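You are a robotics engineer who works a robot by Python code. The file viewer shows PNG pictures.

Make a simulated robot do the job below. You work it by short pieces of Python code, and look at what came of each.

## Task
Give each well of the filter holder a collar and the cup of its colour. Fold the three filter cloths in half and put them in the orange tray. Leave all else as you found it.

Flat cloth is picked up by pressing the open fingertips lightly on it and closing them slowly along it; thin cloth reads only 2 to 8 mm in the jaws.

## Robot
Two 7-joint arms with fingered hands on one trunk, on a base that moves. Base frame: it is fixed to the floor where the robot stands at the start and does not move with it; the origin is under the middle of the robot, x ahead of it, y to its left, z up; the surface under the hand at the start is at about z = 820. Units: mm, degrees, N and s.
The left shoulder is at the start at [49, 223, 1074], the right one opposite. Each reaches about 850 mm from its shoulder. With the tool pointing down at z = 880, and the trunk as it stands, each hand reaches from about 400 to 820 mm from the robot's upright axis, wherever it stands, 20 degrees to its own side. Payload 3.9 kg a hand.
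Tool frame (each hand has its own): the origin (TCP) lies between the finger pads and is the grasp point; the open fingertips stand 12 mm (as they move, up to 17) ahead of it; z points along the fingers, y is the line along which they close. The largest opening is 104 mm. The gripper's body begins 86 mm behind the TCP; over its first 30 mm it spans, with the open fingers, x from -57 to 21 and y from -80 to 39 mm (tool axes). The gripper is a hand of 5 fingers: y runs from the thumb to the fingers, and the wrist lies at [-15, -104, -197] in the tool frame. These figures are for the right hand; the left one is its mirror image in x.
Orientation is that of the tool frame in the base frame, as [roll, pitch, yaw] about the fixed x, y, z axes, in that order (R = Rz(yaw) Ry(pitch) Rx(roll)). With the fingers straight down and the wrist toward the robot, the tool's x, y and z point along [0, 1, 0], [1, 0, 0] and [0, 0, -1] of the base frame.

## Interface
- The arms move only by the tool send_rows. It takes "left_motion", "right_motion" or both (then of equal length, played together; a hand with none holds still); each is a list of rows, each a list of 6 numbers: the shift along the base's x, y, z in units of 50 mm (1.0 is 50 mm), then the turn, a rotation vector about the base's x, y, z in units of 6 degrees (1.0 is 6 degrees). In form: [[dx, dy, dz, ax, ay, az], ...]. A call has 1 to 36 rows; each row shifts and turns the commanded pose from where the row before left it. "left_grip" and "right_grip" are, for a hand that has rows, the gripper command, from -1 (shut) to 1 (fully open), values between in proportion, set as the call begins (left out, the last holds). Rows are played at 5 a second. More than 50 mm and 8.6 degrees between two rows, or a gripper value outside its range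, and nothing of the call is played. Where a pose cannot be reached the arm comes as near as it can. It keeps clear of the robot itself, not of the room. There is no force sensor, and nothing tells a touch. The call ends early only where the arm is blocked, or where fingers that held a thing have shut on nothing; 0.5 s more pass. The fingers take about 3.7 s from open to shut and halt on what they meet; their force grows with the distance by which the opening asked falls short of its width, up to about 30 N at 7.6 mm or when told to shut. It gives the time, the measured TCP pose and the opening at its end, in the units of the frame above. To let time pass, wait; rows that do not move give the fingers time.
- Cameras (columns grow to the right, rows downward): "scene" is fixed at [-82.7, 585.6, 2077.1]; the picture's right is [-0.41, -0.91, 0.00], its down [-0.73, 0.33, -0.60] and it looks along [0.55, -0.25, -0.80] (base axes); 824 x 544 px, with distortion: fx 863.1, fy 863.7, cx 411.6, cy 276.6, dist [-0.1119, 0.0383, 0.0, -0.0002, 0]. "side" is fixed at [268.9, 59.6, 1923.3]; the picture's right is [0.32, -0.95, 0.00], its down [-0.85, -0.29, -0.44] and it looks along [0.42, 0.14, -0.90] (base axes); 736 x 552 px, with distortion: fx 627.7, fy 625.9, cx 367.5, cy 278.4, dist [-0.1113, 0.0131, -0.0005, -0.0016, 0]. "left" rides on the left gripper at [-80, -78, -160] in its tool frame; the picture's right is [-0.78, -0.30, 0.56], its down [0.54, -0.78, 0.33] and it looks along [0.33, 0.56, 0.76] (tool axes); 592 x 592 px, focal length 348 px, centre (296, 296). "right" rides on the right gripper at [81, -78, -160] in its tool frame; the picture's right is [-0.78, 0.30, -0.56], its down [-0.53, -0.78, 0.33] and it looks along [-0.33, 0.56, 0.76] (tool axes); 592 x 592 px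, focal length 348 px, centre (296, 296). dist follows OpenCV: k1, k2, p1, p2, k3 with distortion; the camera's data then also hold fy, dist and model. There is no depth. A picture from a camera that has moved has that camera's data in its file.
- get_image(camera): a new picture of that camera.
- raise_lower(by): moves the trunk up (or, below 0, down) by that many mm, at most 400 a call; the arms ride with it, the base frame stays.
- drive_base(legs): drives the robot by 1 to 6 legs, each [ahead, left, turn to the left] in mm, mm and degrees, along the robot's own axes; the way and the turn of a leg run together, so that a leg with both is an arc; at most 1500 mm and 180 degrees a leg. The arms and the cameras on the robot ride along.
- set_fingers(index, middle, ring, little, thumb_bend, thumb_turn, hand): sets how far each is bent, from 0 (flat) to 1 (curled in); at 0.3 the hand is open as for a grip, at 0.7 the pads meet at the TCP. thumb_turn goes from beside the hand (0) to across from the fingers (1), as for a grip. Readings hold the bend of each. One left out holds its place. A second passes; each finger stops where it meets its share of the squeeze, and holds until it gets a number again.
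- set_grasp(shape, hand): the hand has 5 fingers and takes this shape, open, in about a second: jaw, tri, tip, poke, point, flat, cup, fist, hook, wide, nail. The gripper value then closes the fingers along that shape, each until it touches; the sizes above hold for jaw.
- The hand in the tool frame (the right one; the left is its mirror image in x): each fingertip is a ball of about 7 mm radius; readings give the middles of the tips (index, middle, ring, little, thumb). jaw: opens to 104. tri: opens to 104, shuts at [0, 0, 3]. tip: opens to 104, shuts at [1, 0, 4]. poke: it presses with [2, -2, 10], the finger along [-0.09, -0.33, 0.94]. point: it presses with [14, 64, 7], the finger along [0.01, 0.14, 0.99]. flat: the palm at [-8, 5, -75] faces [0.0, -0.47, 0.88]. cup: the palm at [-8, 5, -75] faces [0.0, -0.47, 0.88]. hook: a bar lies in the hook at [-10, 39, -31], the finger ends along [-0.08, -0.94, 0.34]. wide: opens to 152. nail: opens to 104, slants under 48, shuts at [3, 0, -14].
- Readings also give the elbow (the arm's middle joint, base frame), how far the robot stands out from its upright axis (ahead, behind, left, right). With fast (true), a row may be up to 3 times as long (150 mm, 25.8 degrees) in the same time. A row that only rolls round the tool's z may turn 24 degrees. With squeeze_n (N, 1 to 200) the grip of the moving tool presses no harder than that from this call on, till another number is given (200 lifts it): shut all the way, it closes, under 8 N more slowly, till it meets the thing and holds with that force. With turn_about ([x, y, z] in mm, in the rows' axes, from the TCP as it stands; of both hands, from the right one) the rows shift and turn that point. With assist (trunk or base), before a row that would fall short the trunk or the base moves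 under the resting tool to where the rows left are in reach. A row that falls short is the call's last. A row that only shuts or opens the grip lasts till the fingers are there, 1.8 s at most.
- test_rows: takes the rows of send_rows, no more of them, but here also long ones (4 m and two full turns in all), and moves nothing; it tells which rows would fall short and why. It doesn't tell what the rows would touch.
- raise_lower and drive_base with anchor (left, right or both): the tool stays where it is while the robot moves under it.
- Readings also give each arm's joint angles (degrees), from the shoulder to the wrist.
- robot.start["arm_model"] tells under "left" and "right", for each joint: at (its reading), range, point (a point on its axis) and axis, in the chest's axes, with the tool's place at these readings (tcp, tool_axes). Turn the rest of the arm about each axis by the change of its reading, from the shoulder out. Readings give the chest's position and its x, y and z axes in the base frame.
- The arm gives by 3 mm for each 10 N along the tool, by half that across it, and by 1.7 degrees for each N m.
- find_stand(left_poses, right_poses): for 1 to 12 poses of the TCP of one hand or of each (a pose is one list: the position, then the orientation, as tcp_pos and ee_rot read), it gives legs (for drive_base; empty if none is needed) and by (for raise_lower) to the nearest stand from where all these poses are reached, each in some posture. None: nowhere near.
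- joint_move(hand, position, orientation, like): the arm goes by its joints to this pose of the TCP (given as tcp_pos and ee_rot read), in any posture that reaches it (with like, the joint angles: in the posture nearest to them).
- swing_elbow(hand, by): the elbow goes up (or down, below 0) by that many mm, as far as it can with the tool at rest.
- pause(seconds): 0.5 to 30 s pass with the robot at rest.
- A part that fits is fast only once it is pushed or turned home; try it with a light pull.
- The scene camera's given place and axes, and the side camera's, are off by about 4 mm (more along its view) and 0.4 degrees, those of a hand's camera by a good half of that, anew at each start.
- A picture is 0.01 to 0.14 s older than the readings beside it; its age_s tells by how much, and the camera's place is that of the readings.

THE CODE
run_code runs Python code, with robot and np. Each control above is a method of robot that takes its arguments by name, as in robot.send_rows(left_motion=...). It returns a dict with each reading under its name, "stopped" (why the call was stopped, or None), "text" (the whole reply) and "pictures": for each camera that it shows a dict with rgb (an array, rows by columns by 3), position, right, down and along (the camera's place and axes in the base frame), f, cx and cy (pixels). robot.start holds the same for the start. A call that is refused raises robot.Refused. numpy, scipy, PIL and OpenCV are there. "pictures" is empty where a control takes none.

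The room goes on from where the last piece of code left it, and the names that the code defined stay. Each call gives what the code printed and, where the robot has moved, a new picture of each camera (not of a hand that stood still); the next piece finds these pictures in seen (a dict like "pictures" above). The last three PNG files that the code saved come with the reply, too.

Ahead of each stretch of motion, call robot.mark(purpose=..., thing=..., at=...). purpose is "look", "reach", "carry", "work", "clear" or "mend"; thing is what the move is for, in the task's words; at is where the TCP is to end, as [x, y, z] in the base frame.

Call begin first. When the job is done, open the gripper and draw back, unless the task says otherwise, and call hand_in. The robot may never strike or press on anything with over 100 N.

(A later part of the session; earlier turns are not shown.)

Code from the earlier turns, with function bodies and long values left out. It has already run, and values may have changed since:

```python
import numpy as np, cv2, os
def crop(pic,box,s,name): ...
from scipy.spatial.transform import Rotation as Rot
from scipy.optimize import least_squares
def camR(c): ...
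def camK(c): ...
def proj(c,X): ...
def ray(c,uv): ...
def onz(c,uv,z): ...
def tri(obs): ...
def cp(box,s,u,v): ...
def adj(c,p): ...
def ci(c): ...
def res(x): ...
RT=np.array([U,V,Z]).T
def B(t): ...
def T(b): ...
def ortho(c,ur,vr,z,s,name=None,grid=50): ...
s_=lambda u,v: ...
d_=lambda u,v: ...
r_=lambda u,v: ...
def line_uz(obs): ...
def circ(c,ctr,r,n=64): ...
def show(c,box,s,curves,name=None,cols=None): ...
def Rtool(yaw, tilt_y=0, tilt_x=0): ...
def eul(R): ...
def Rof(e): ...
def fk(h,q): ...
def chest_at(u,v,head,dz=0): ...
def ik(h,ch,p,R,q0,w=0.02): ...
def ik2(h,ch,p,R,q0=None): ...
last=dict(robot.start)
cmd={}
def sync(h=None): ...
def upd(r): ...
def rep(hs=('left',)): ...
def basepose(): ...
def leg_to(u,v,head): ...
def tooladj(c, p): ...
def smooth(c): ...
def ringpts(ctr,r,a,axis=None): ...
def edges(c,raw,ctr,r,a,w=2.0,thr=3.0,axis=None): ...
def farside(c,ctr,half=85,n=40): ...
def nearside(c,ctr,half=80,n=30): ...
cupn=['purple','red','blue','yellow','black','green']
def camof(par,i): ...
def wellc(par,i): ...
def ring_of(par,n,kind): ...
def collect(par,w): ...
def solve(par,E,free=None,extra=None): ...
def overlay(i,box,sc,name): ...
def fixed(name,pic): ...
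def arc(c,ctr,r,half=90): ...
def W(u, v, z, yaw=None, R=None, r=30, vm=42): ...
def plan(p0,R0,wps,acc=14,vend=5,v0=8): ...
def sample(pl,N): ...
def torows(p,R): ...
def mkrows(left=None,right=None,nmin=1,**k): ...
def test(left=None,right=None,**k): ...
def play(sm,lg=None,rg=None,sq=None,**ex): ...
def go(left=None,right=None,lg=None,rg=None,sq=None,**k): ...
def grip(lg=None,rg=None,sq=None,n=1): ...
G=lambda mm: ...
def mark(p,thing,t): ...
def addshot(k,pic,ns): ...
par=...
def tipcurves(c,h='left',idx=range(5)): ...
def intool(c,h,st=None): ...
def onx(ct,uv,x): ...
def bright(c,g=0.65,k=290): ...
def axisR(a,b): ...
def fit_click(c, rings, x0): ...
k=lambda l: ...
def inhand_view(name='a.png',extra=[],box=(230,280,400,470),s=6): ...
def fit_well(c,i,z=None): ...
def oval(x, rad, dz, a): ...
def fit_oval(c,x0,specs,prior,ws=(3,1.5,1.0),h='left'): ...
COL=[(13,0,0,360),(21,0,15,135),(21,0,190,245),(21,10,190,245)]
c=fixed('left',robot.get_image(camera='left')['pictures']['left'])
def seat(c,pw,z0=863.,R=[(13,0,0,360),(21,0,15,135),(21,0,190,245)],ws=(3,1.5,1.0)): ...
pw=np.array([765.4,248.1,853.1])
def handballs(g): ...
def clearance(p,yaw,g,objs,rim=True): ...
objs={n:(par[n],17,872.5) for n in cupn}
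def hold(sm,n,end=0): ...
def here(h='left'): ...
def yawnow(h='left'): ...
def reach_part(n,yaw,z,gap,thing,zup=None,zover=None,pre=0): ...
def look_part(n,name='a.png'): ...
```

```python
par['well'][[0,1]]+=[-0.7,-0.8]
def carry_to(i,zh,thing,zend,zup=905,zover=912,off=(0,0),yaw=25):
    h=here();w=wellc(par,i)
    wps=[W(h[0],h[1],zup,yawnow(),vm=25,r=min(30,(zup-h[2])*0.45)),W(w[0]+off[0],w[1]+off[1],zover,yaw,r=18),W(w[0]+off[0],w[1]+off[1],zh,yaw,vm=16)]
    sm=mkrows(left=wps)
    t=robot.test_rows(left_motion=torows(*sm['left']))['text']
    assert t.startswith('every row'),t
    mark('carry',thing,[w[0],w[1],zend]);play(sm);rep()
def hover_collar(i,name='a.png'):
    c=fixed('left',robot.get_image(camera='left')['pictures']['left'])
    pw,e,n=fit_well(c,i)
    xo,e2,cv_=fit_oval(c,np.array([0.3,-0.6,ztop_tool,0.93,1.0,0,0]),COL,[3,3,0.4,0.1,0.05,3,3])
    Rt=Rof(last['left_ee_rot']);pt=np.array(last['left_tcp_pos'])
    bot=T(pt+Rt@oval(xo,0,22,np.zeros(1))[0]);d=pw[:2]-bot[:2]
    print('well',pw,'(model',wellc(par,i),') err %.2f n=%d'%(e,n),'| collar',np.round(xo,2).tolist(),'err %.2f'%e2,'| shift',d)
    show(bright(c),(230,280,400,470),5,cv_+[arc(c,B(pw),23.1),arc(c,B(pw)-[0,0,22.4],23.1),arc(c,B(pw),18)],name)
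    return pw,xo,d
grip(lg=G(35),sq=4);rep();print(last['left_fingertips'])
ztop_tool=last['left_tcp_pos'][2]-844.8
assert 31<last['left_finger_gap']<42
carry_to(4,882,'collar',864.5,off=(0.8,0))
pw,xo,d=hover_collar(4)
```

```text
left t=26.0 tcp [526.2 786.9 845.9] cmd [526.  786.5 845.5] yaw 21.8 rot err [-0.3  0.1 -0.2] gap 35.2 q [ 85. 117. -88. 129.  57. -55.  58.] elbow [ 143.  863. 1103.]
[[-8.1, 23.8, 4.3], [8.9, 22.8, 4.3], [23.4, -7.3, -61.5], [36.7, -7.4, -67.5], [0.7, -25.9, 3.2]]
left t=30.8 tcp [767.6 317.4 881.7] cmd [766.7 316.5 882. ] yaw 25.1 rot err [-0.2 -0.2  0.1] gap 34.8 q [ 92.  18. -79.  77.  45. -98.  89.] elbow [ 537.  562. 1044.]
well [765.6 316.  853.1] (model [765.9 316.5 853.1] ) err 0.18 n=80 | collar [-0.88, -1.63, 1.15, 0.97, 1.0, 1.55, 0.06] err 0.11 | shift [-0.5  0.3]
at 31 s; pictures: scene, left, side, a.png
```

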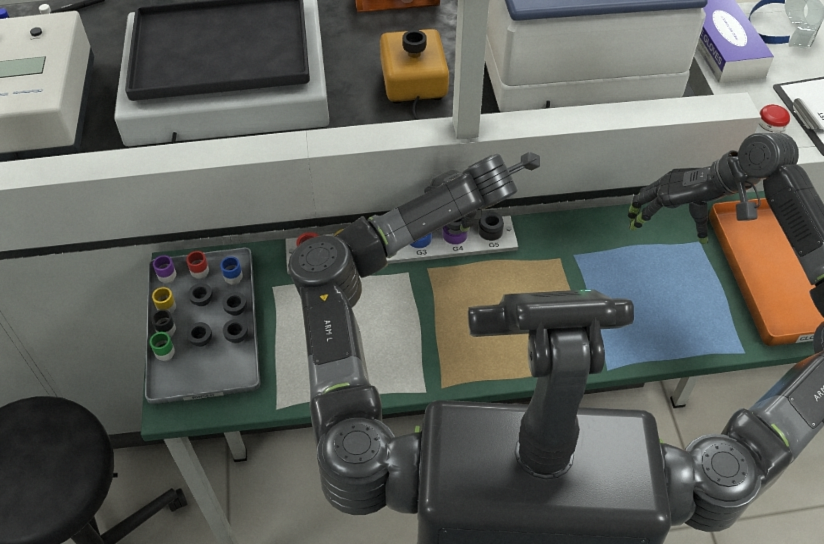

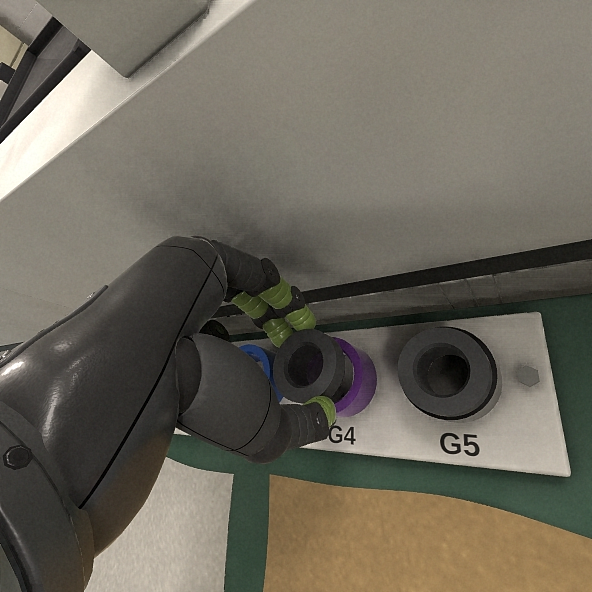

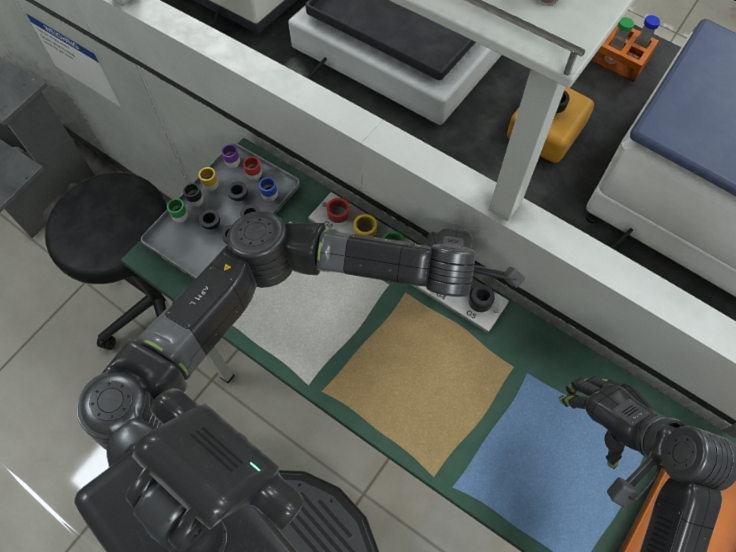

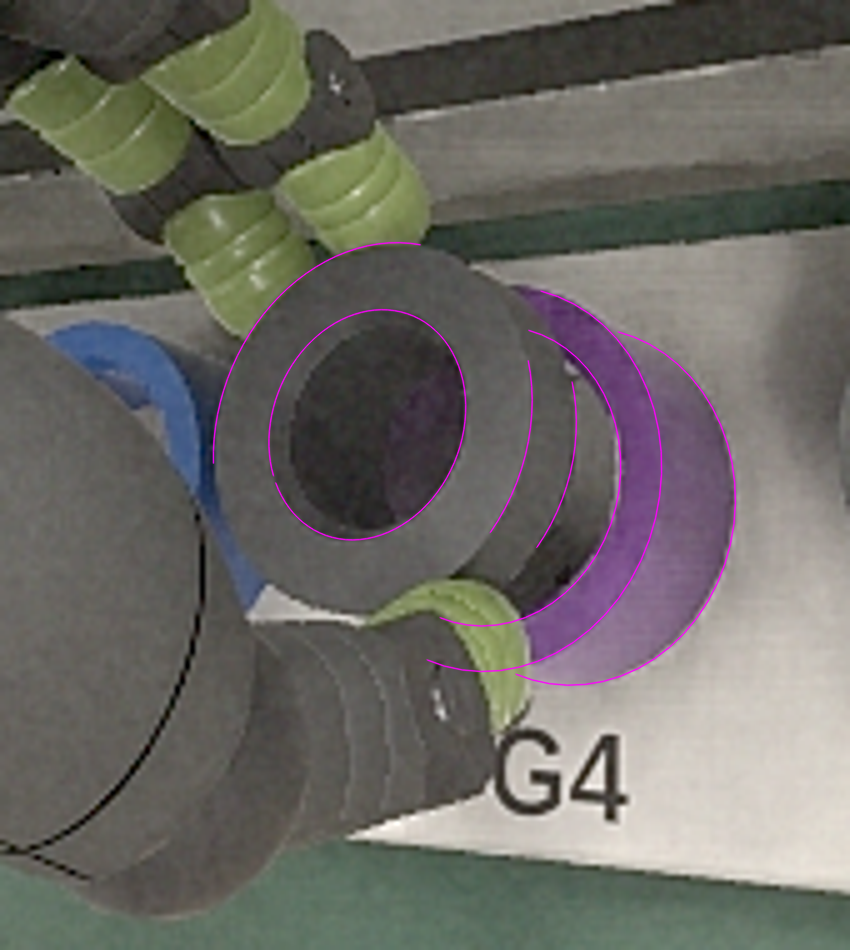

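```python
wells={5:np.array([765.4,248.1,853.1])}
def seat_collar(i,pw,xo,d):
    assert np.linalg.norm(d)<4
    wells[i]=pw.copy()
    sync('left');h=here();zt=863.1+xo[2]-0.4
    go(left=[W(h[0]+d[0],h[1]+d[1],h[2]-5,25,vm=7,r=2),W(h[0]+d[0],h[1]+d[1],zt,25,vm=7)],vend=3,v0=6);rep()
    dz=last['left_tcp_pos'][2]-zt;assert dz<2.2,dz
    mark('clear','collar',here());grip(lg=G(50))
    c=fixed('left',robot.get_image(camera='left')['pictures']['left'])
    show(bright(c),(240,300,390,440),5,[arc(c,B(pw),23.1),arc(c,B(pw)-[0,0,22.4],23.1),circ(c,B(pw)+[0,0,10],21),circ(c,B(pw)+[0,0,10],13)],'b.png')
seat_collar(4,pw,xo,d)
sync('left');reach_part('c2',-5,845.3,50,'collar',zover=912);look_part('c2');
```

```text
left t=31.8 tcp [766.9 317.8 864.1] cmd [767.2 317.7 863.8] yaw 25.1 rot err [0.1 0.2 0.1] gap 34.8 q [ 91.  18. -81.  76.  45. -96.  90.] elbow [ 537.  563. 1040.]
left t=38.1 tcp [600.3 790.6 845.3] cmd [600.7 790.8 845.3] yaw -5.2 rot err [-0.4  0.2 -0.2] gap 48.6 q [ 82. 107. -84. 110.  84. -43.  13.] elbow [ 203.  870. 1097.]
at 38 s; pictures: scene, left, side, b.png, a.png
```

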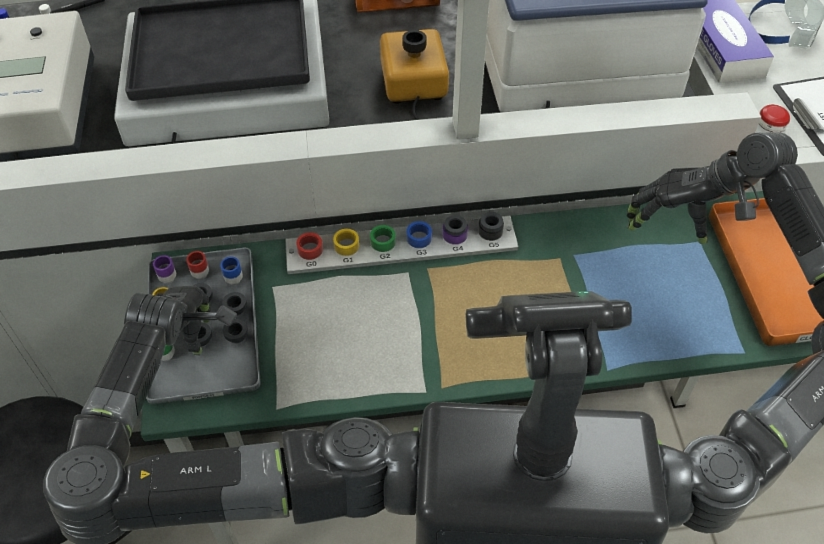

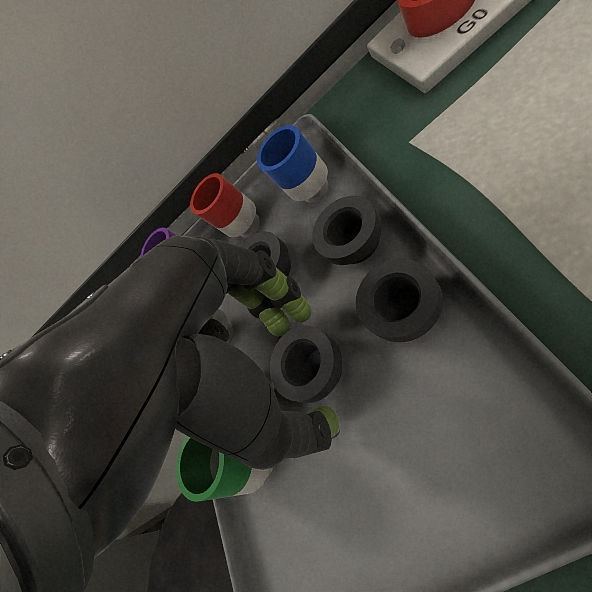

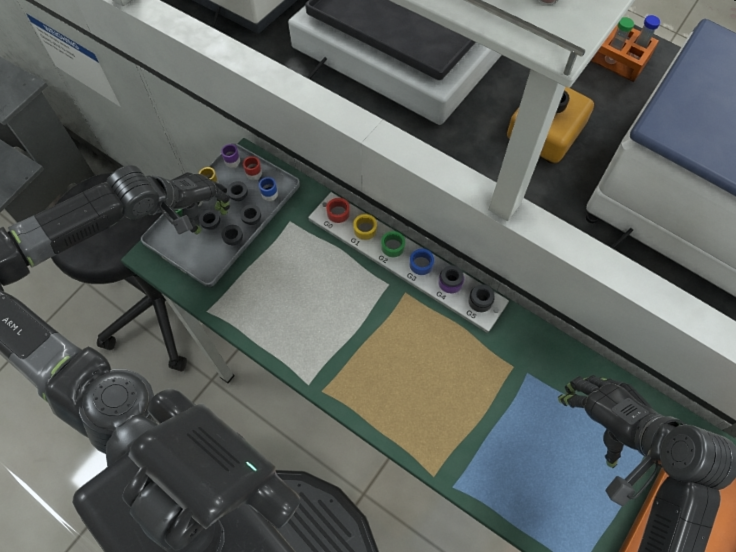

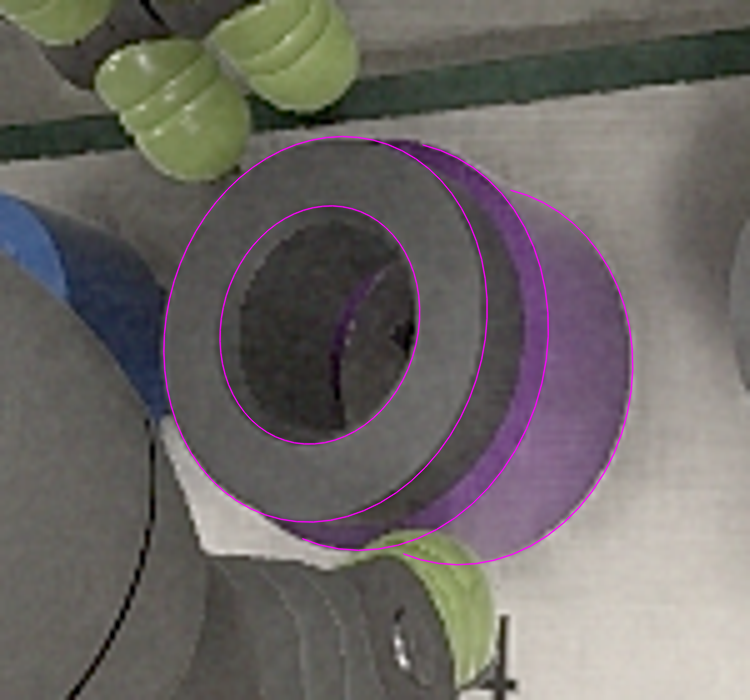

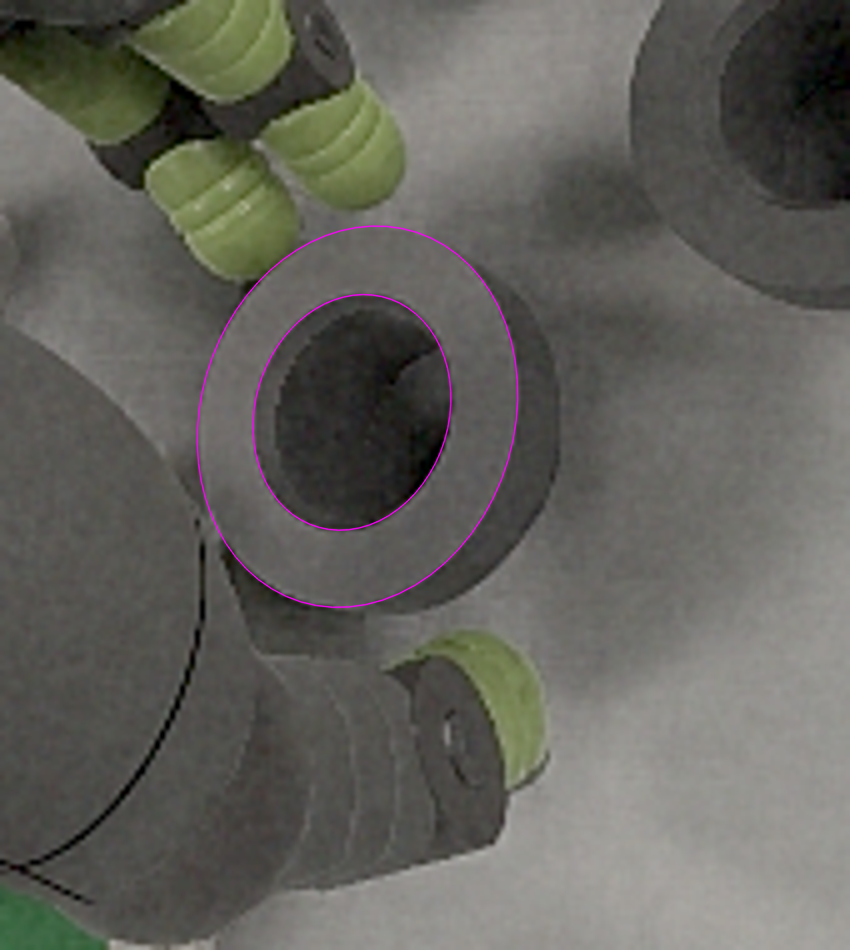

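```python
def grab_collar():
    global ztop_tool
    grip(lg=G(35),sq=4);print('gap',last['left_finger_gap'])
    ztop_tool=last['left_tcp_pos'][2]-844.8
    assert 31<last['left_finger_gap']<42
grab_collar()
carry_to(3,882,'collar',864.5,off=(0.6,0))
pw,xo,d=hover_collar(3)
```

```text
gap 35.8
left t=43.7 tcp [766.7 384.6 882.4] cmd [766.7 384.5 882. ] yaw 24.6 rot err [ 0.1 -0.2 -0.4] gap 33.3 q [ 91.  29. -78.  86.  46. -97.  87.] elbow [ 527.  623. 1042.]
well [766.  383.9 853.1] (model [766.1 384.5 853.1] ) err 0.19 n=80 | collar [0.17, -0.49, 0.94, 0.98, 0.99, 2.81, 3.01] err 0.14 | shift [ 1.3 -1.3]
at 44 s; pictures: scene, left, side, a.png
```

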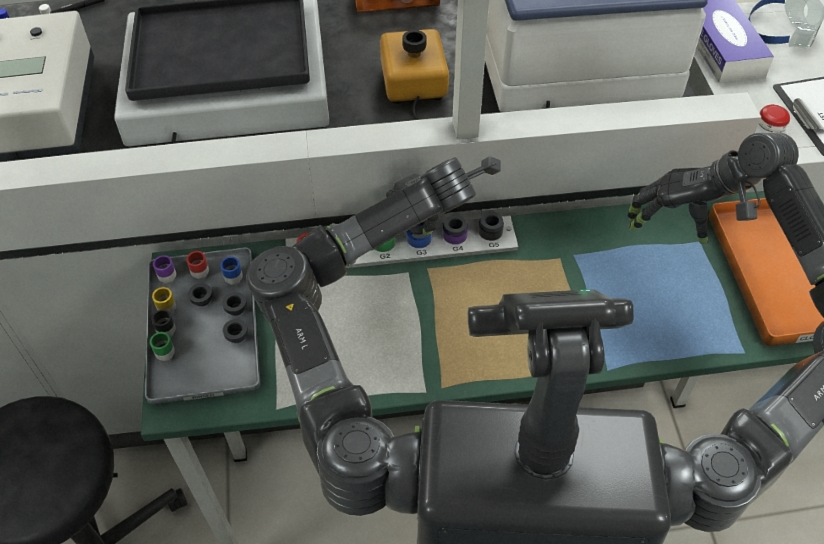

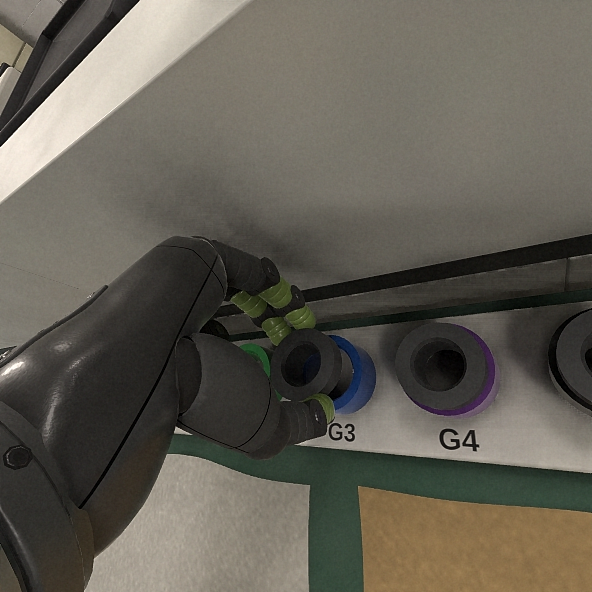

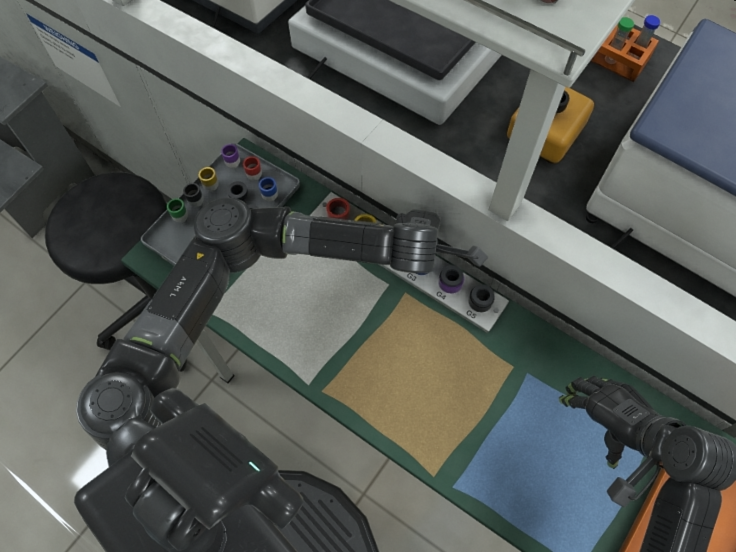

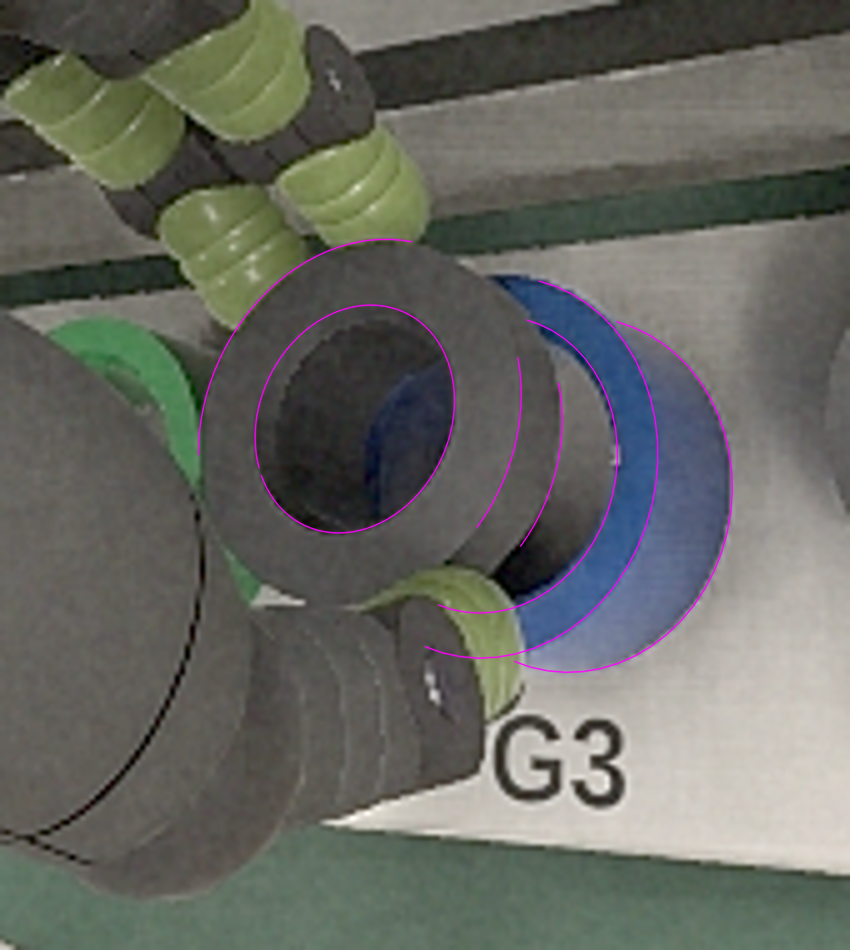

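```python
seat_collar(3,pw,xo,d*0.8)
sync('left');reach_part('blue',5,864,46,'blue cup',zover=912);look_part('blue');
```

```text
left t=44.6 tcp [767.3 383.4 864. ] cmd [767.7 383.5 863.6] yaw 25.1 rot err [-0.3  0.1  0.1] gap 33.3 q [ 89.  29. -78.  85.  44. -96.  88.] elbow [ 526.  623. 1032.]
left t=50.1 tcp [721.3 731.7 864.5] cmd [720.6 731.5 864. ] yaw 5.3 rot err [0.1 0.1 0.3] gap 46.4 q [ 79.  83. -71.  97.  67. -60.  36.] elbow [ 333.  847. 1060.]
at 50 s; pictures: scene, left, side, b.png, a.png
```

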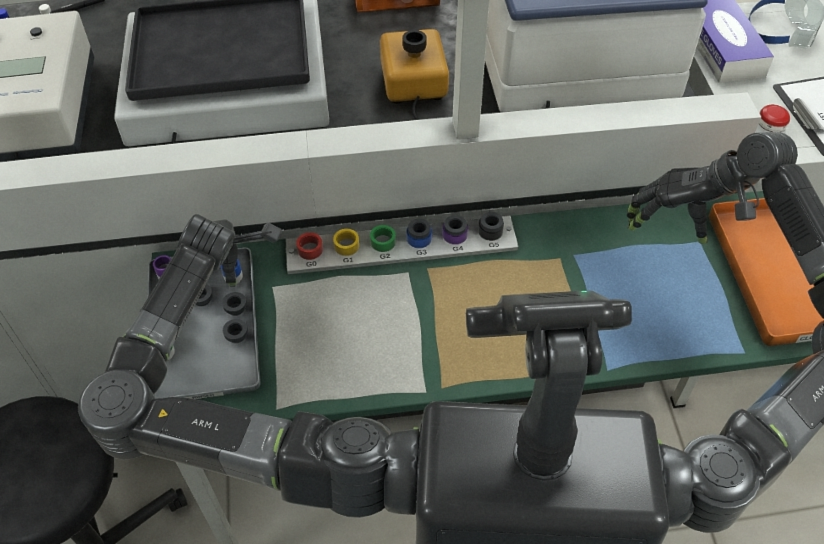

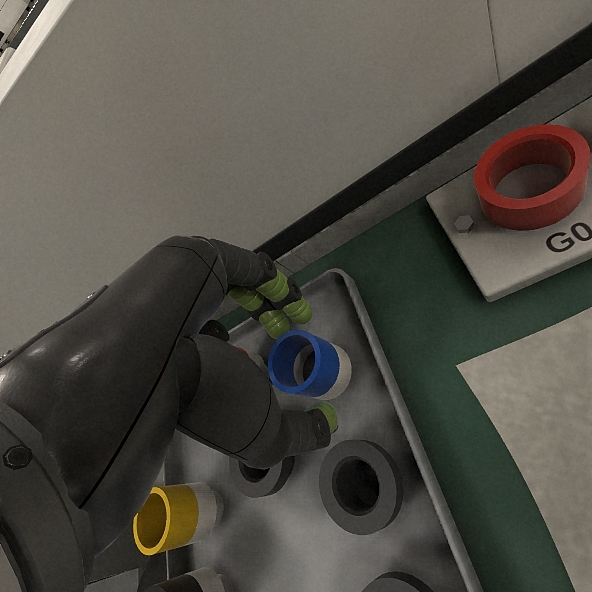

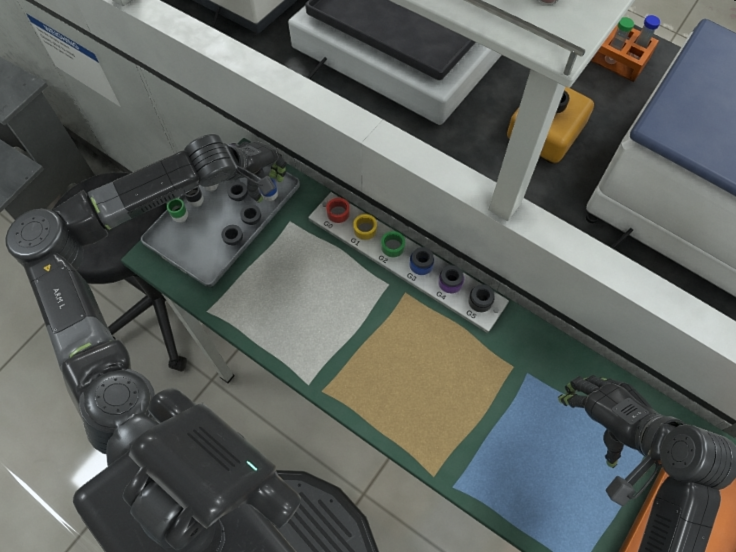

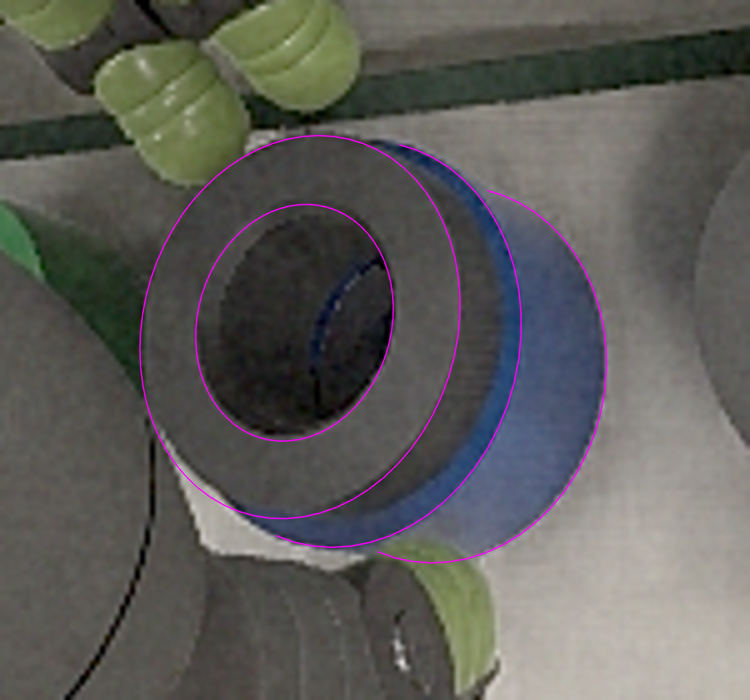

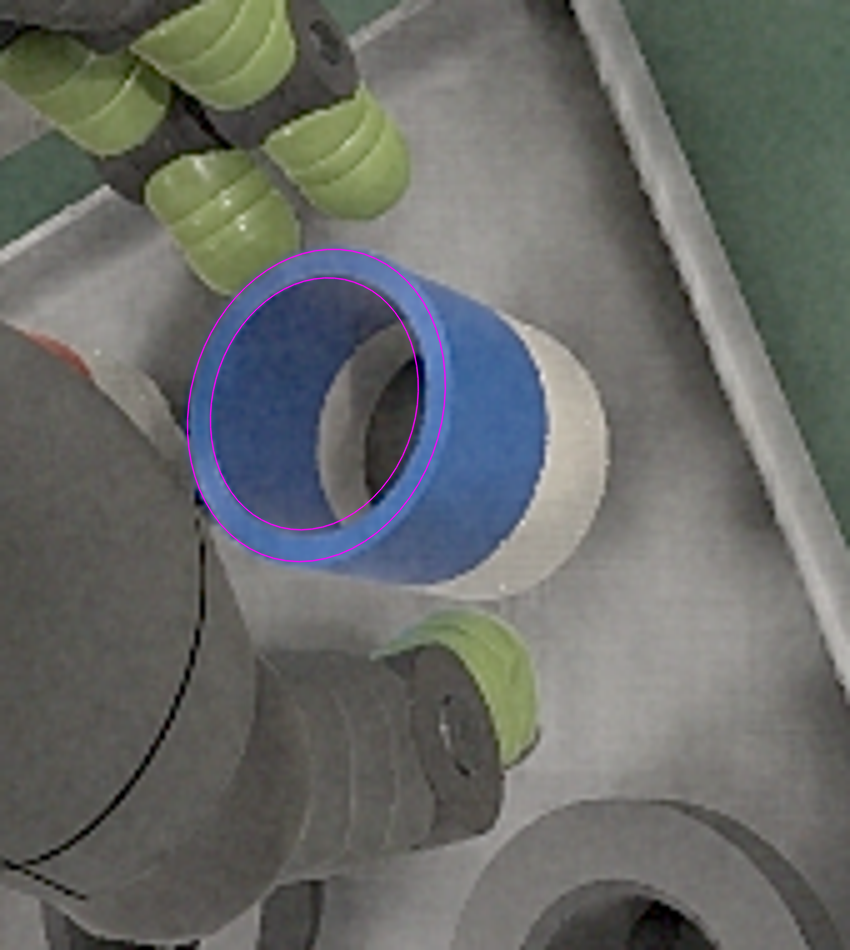

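```python
CUP=[(17,0,-30,300),(13.4,0,0,360),(17,22,150,285),(17,38,160,270)]
def fit_collar_on_well(c,i):
    p=wells[i].copy();p[2]=863.1
    for w in (2.0,1.2):
        Es=[]
        for dz,r,half in ((0,21,60),(10,21,60)):
            ctr=B(p-[0,0,dz]); a=nearside(c,ctr,half,40)-np.radians(-8)
            Es.append((dz,r)+edges(c,c,ctr,r,a,w,thr=2.0))
        def f(x): return np.concatenate([((proj(c,ringpts(B([x[0],x[1],p[2]-dz]),r,a))-q)*n).sum(1) for dz,r,a,q,n in Es]+[(x-wells[i][:2])*0.7])
        s=least_squares(f,p[:2],loss='soft_l1',f_scale=0.3);p[:2]=s.x
    return p,np.median(np.abs(s.fun)),len(s.fun)
def grab_cup():
    global ztop_tool
    grip(lg=G(26),sq=6);print('gap',last['left_finger_gap'],last['left_fingertips'])
    ztop_tool=last['left_tcp_pos'][2]-872.4
    assert 27<last['left_finger_gap']<36
def hover_cup(i,name='a.png'):
    c=fixed('left',robot.get_image(camera='left')['pictures']['left'])
    pw,e,n=fit_collar_on_well(c,i)
    xo,e2,cv_=fit_oval(c,np.array([0.3,-0.3,ztop_tool,1.0,1.0,0,0]),CUP,[3,3,0.4,0.01,0.01,4,4])
    Rt=Rof(last['left_ee_rot']);pt=np.array(last['left_tcp_pos'])
    bot=T(pt+Rt@oval(xo,0,50,np.zeros(1))[0]);d=pw[:2]-bot[:2]
    print('collar',pw,'(well',wells[i],') err %.2f n=%d'%(e,n),'| cup',np.round(xo,2).tolist(),'err %.2f'%e2,'| bottom',bot,'shift',d)
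    show(bright(c),(245,300,405,440),6.5,cv_+[arc(c,B(pw),21),arc(c,B(pw)-[0,0,10],21),arc(c,B(wells[i])-[0,0,22.4],23.1)],name)
    return pw,xo,d
grab_cup()
carry_to(3,911,'blue cup',893,zup=922,zover=926,off=(0,-0.5))
pw,xo,d=hover_cup(3)
```

```text
gap 30.7 [[-8.2, 20.9, 4.1], [9.2, 20.8, 3.0], [24.9, -7.2, -60.0], [36.3, -8.2, -66.0], [-0.4, -22.2, 2.3]]
left t=55.5 tcp [766.7 384.9 910.7] cmd [766.1 384.  911. ] yaw 25.1 rot err [0.1 0.1 0.1] gap 28.8 q [  93.   29.  -77.   85.   47. -100.   85.] elbow [ 529.  622. 1055.]
collar [766.9 384.2 863.1] (well [766.  383.9 853.1] ) err 0.13 n=79 | cup [-0.15, 0.65, -7.85, 1.0, 1.0, -1.48, 0.15] err 0.29 | bottom [768.4 385.7 868.6] shift [-1.4 -1.5]
at 56 s; pictures: scene, left, side, a.png
```

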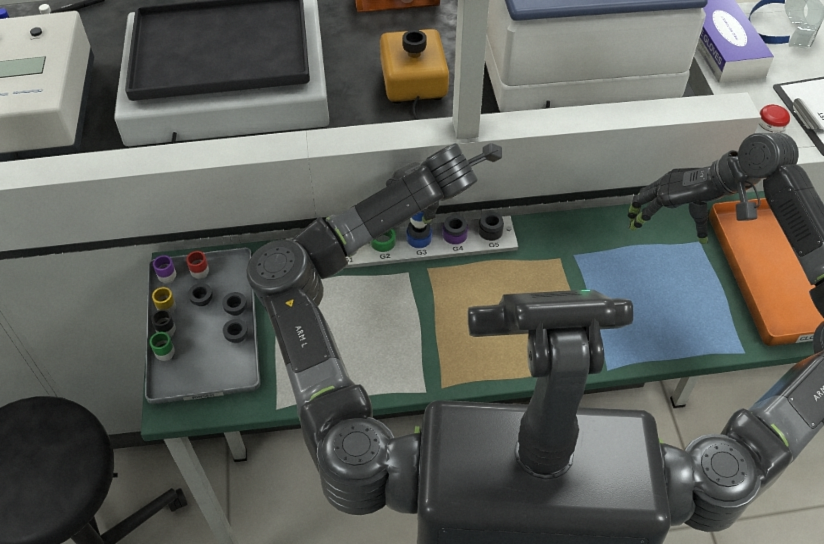

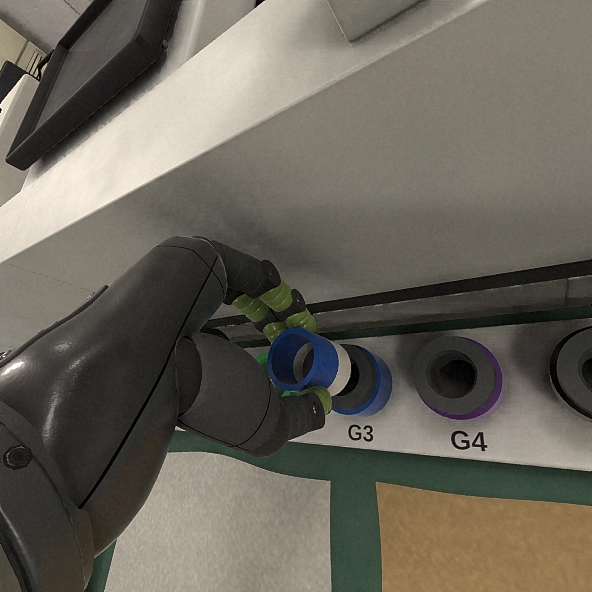

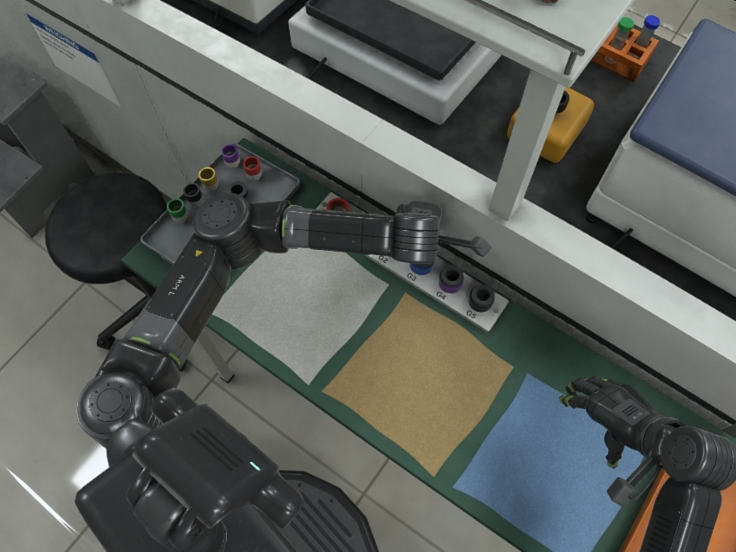

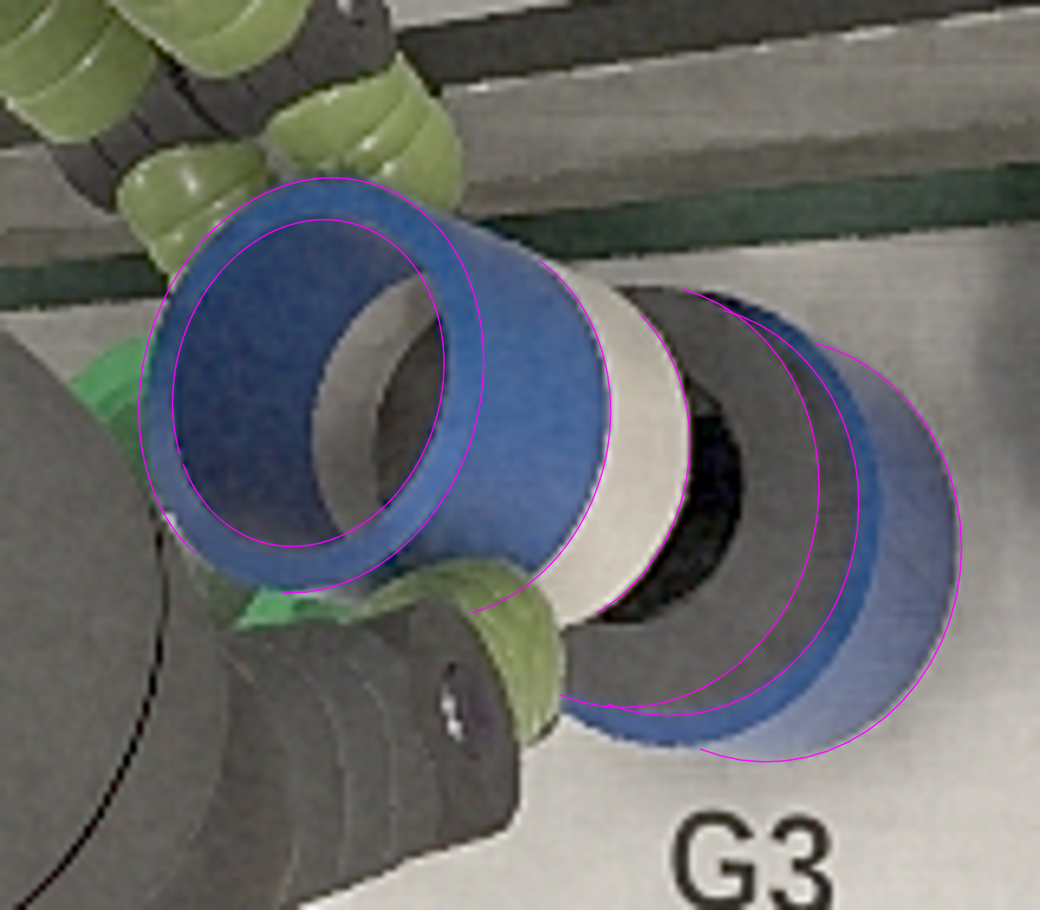

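```python
def insert_cup(i,pw,xo,d,press=1.0):
    assert np.linalg.norm(d)<5
    sync('left');h=here();zt=901.1+xo[2]-press
    go(left=[W(h[0]+d[0],h[1]+d[1],h[2]-4,25,vm=7,r=2),W(h[0]+d[0],h[1]+d[1],zt,25,vm=7)],vend=3,v0=6);rep()
    c=fixed('left',robot.get_image(camera='left')['pictures']['left'])
    x2,e2,cv_=fit_oval(c,xo,CUP,[1,1,3,0.01,0.01,4,4])
    top=T(np.array(last['left_tcp_pos'])+Rof(last['left_ee_rot'])@x2[:3])
    print('cup',np.round(x2,2).tolist(),'err %.2f'%e2,'top',top)
    show(bright(c),(245,300,405,440),6.5,cv_+[arc(c,B(pw),21),arc(c,B(pw),17)],'a.png')
    return top
top=insert_cup(3,pw,xo,d*0.85)
c2=robot.get_image(camera='right')['pictures']['right'];crop(bright(c2),(280,60,400,180),8,'b.png')
```

```text
left t=56.6 tcp [764.9 382.9 892.7] cmd [765.5 383.6 892.3] yaw 25.0 rot err [ 0.1  0.  -0. ] gap 28.7 q [ 92.  29. -78.  86.  47. -98.  87.] elbow [ 528.  623. 1049.]
cup [-0.02, 1.14, -6.76, 1.01, 1.0, -1.6, 1.17] err 0.29 top [765.9 383.3 899.5]
at 57 s; pictures: scene, left, side, a.png, b.png
```

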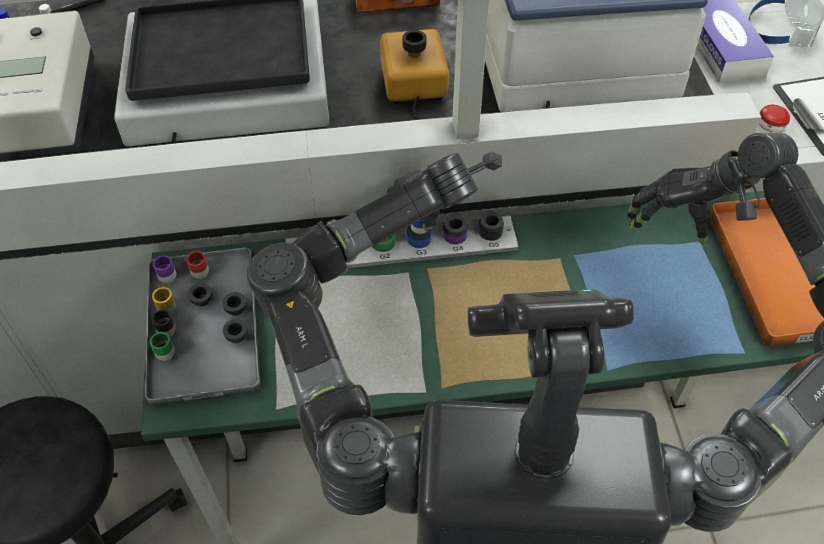

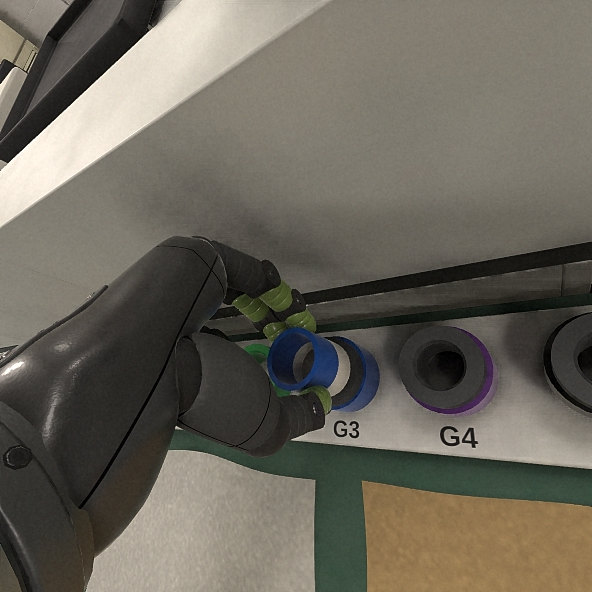

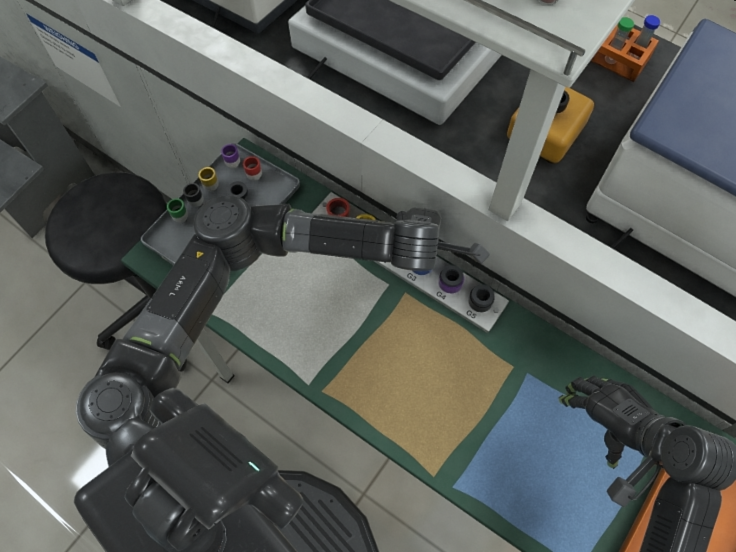

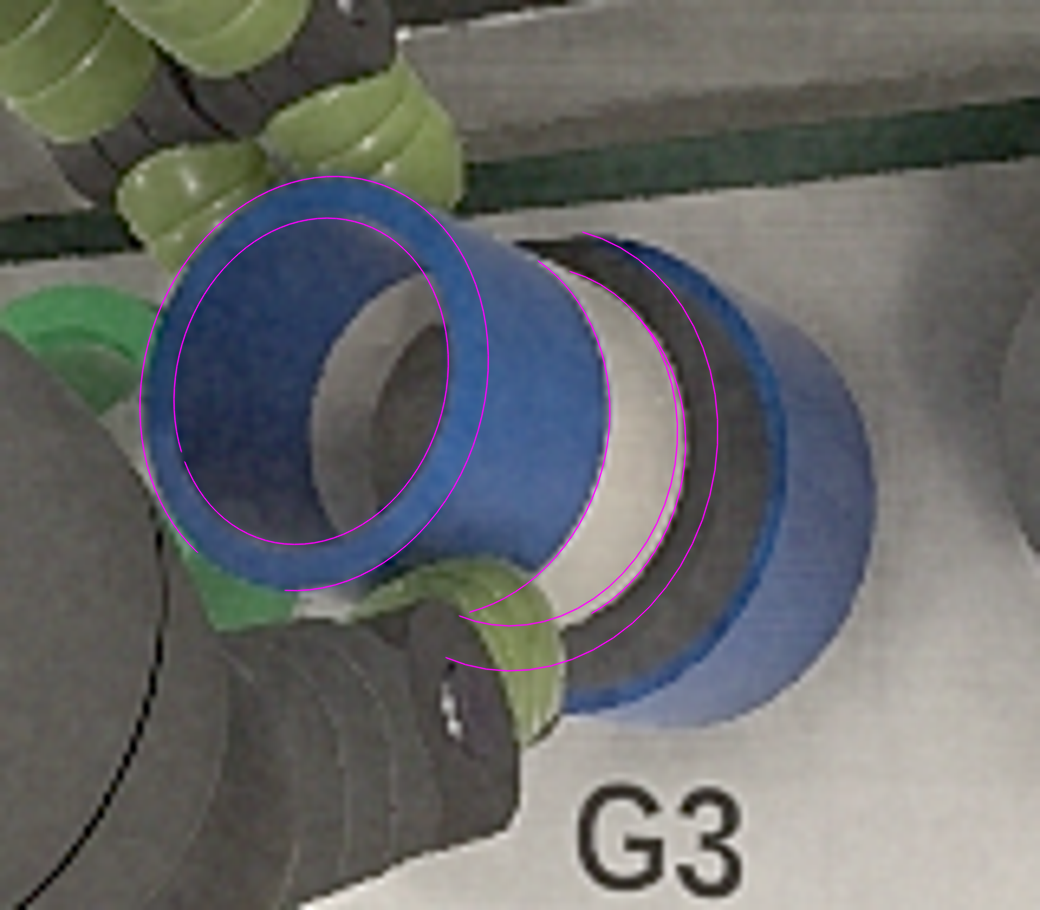

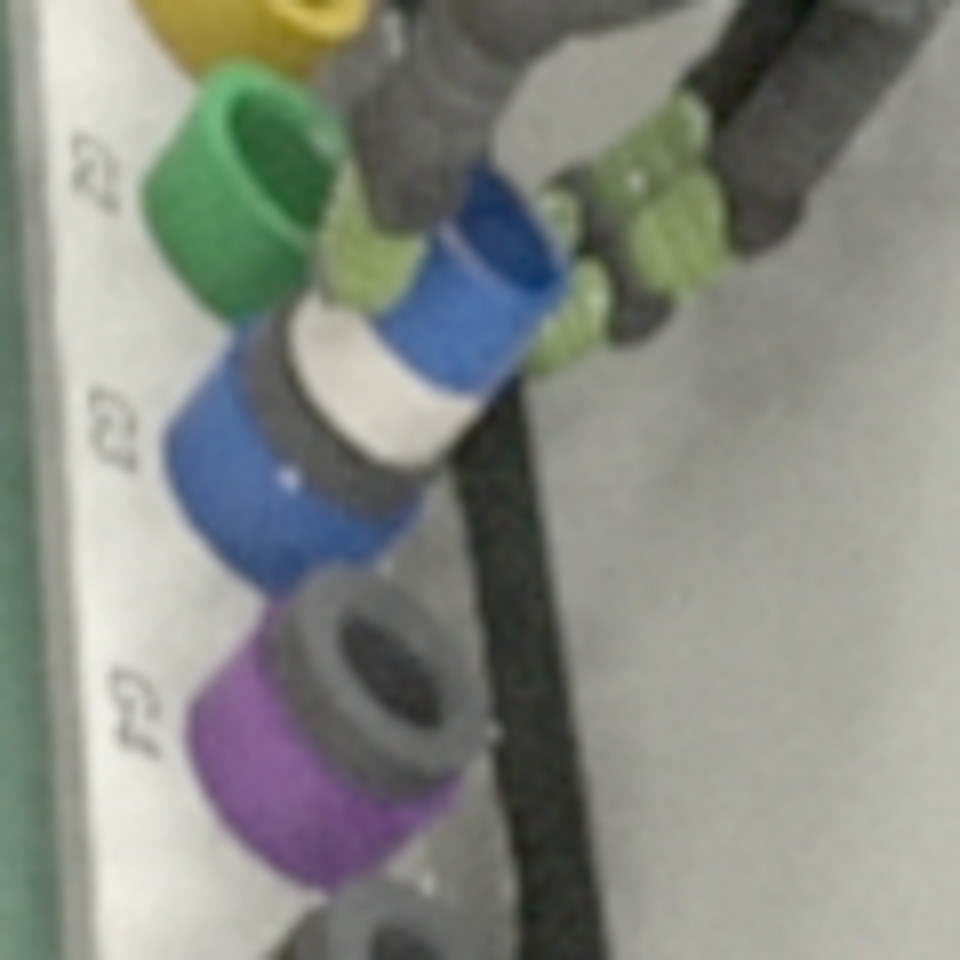

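```python
h=here()
mark('work','blue cup',[h[0],h[1],h[2]-4])
go(left=[W(h[0],h[1],h[2]-4,25,vm=2.5)],lg=G(22),sq=12,vend=2,v0=2);rep()
c=fixed('left',robot.get_image(camera='left')['pictures']['left'])
x2,e2,cv_=fit_oval(c,xo,CUP,[.3,.3,3,0.01,0.01,4,4]);print(np.round(x2,2).tolist(),T(np.array(last['left_tcp_pos'])+Rof(last['left_ee_rot'])@x2[:3]))
c2=robot.get_image(camera='right')['pictures']['right'];crop(bright(c2),(280,60,400,180),7,'a.png')
go(left=[W(h[0],h[1],h[2]+3.5,25,vm=3)],vend=2,v0=3);rep()
c=fixed('left',robot.get_image(camera='left')['pictures']['left'])
x2,e2,cv_=fit_oval(c,xo,CUP,[.3,.3,3,0.01,0.01,4,4]);print(np.round(x2,2).tolist(),T(np.array(last['left_tcp_pos'])+Rof(last['left_ee_rot'])@x2[:3]))
c2=robot.get_image(camera='right')['pictures']['right'];crop(bright(c2),(280,60,400,180),7,'b.png')
```

```text
left t=57.4 tcp [764.9 383.4 890.2] cmd [765.5 383.6 888.3] yaw 25.1 rot err [ 0.  -0.   0.1] gap 26.6 q [ 92.  29. -78.  86.  46. -98.  87.] elbow [ 528.  623. 1047.]
[-0.26, 1.2, -7.2, 1.0, 1.0, -1.38, 1.48] [766.1 383.7 897.4]
left t=58.2 tcp [765.  383.  896.4] cmd [765.5 383.6 895.8] yaw 25.0 rot err [0.1 0.1 0. ] gap 26.2 q [ 92.  29. -78.  86.  47. -99.  86.] elbow [ 528.  622. 1050.]
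[-0.47, 1.33, -5.98, 1.0, 1.0, -1.51, 2.59] [766.4 383.1 902.4]
at 58 s; pictures: scene, left, side, a.png, b.png
```

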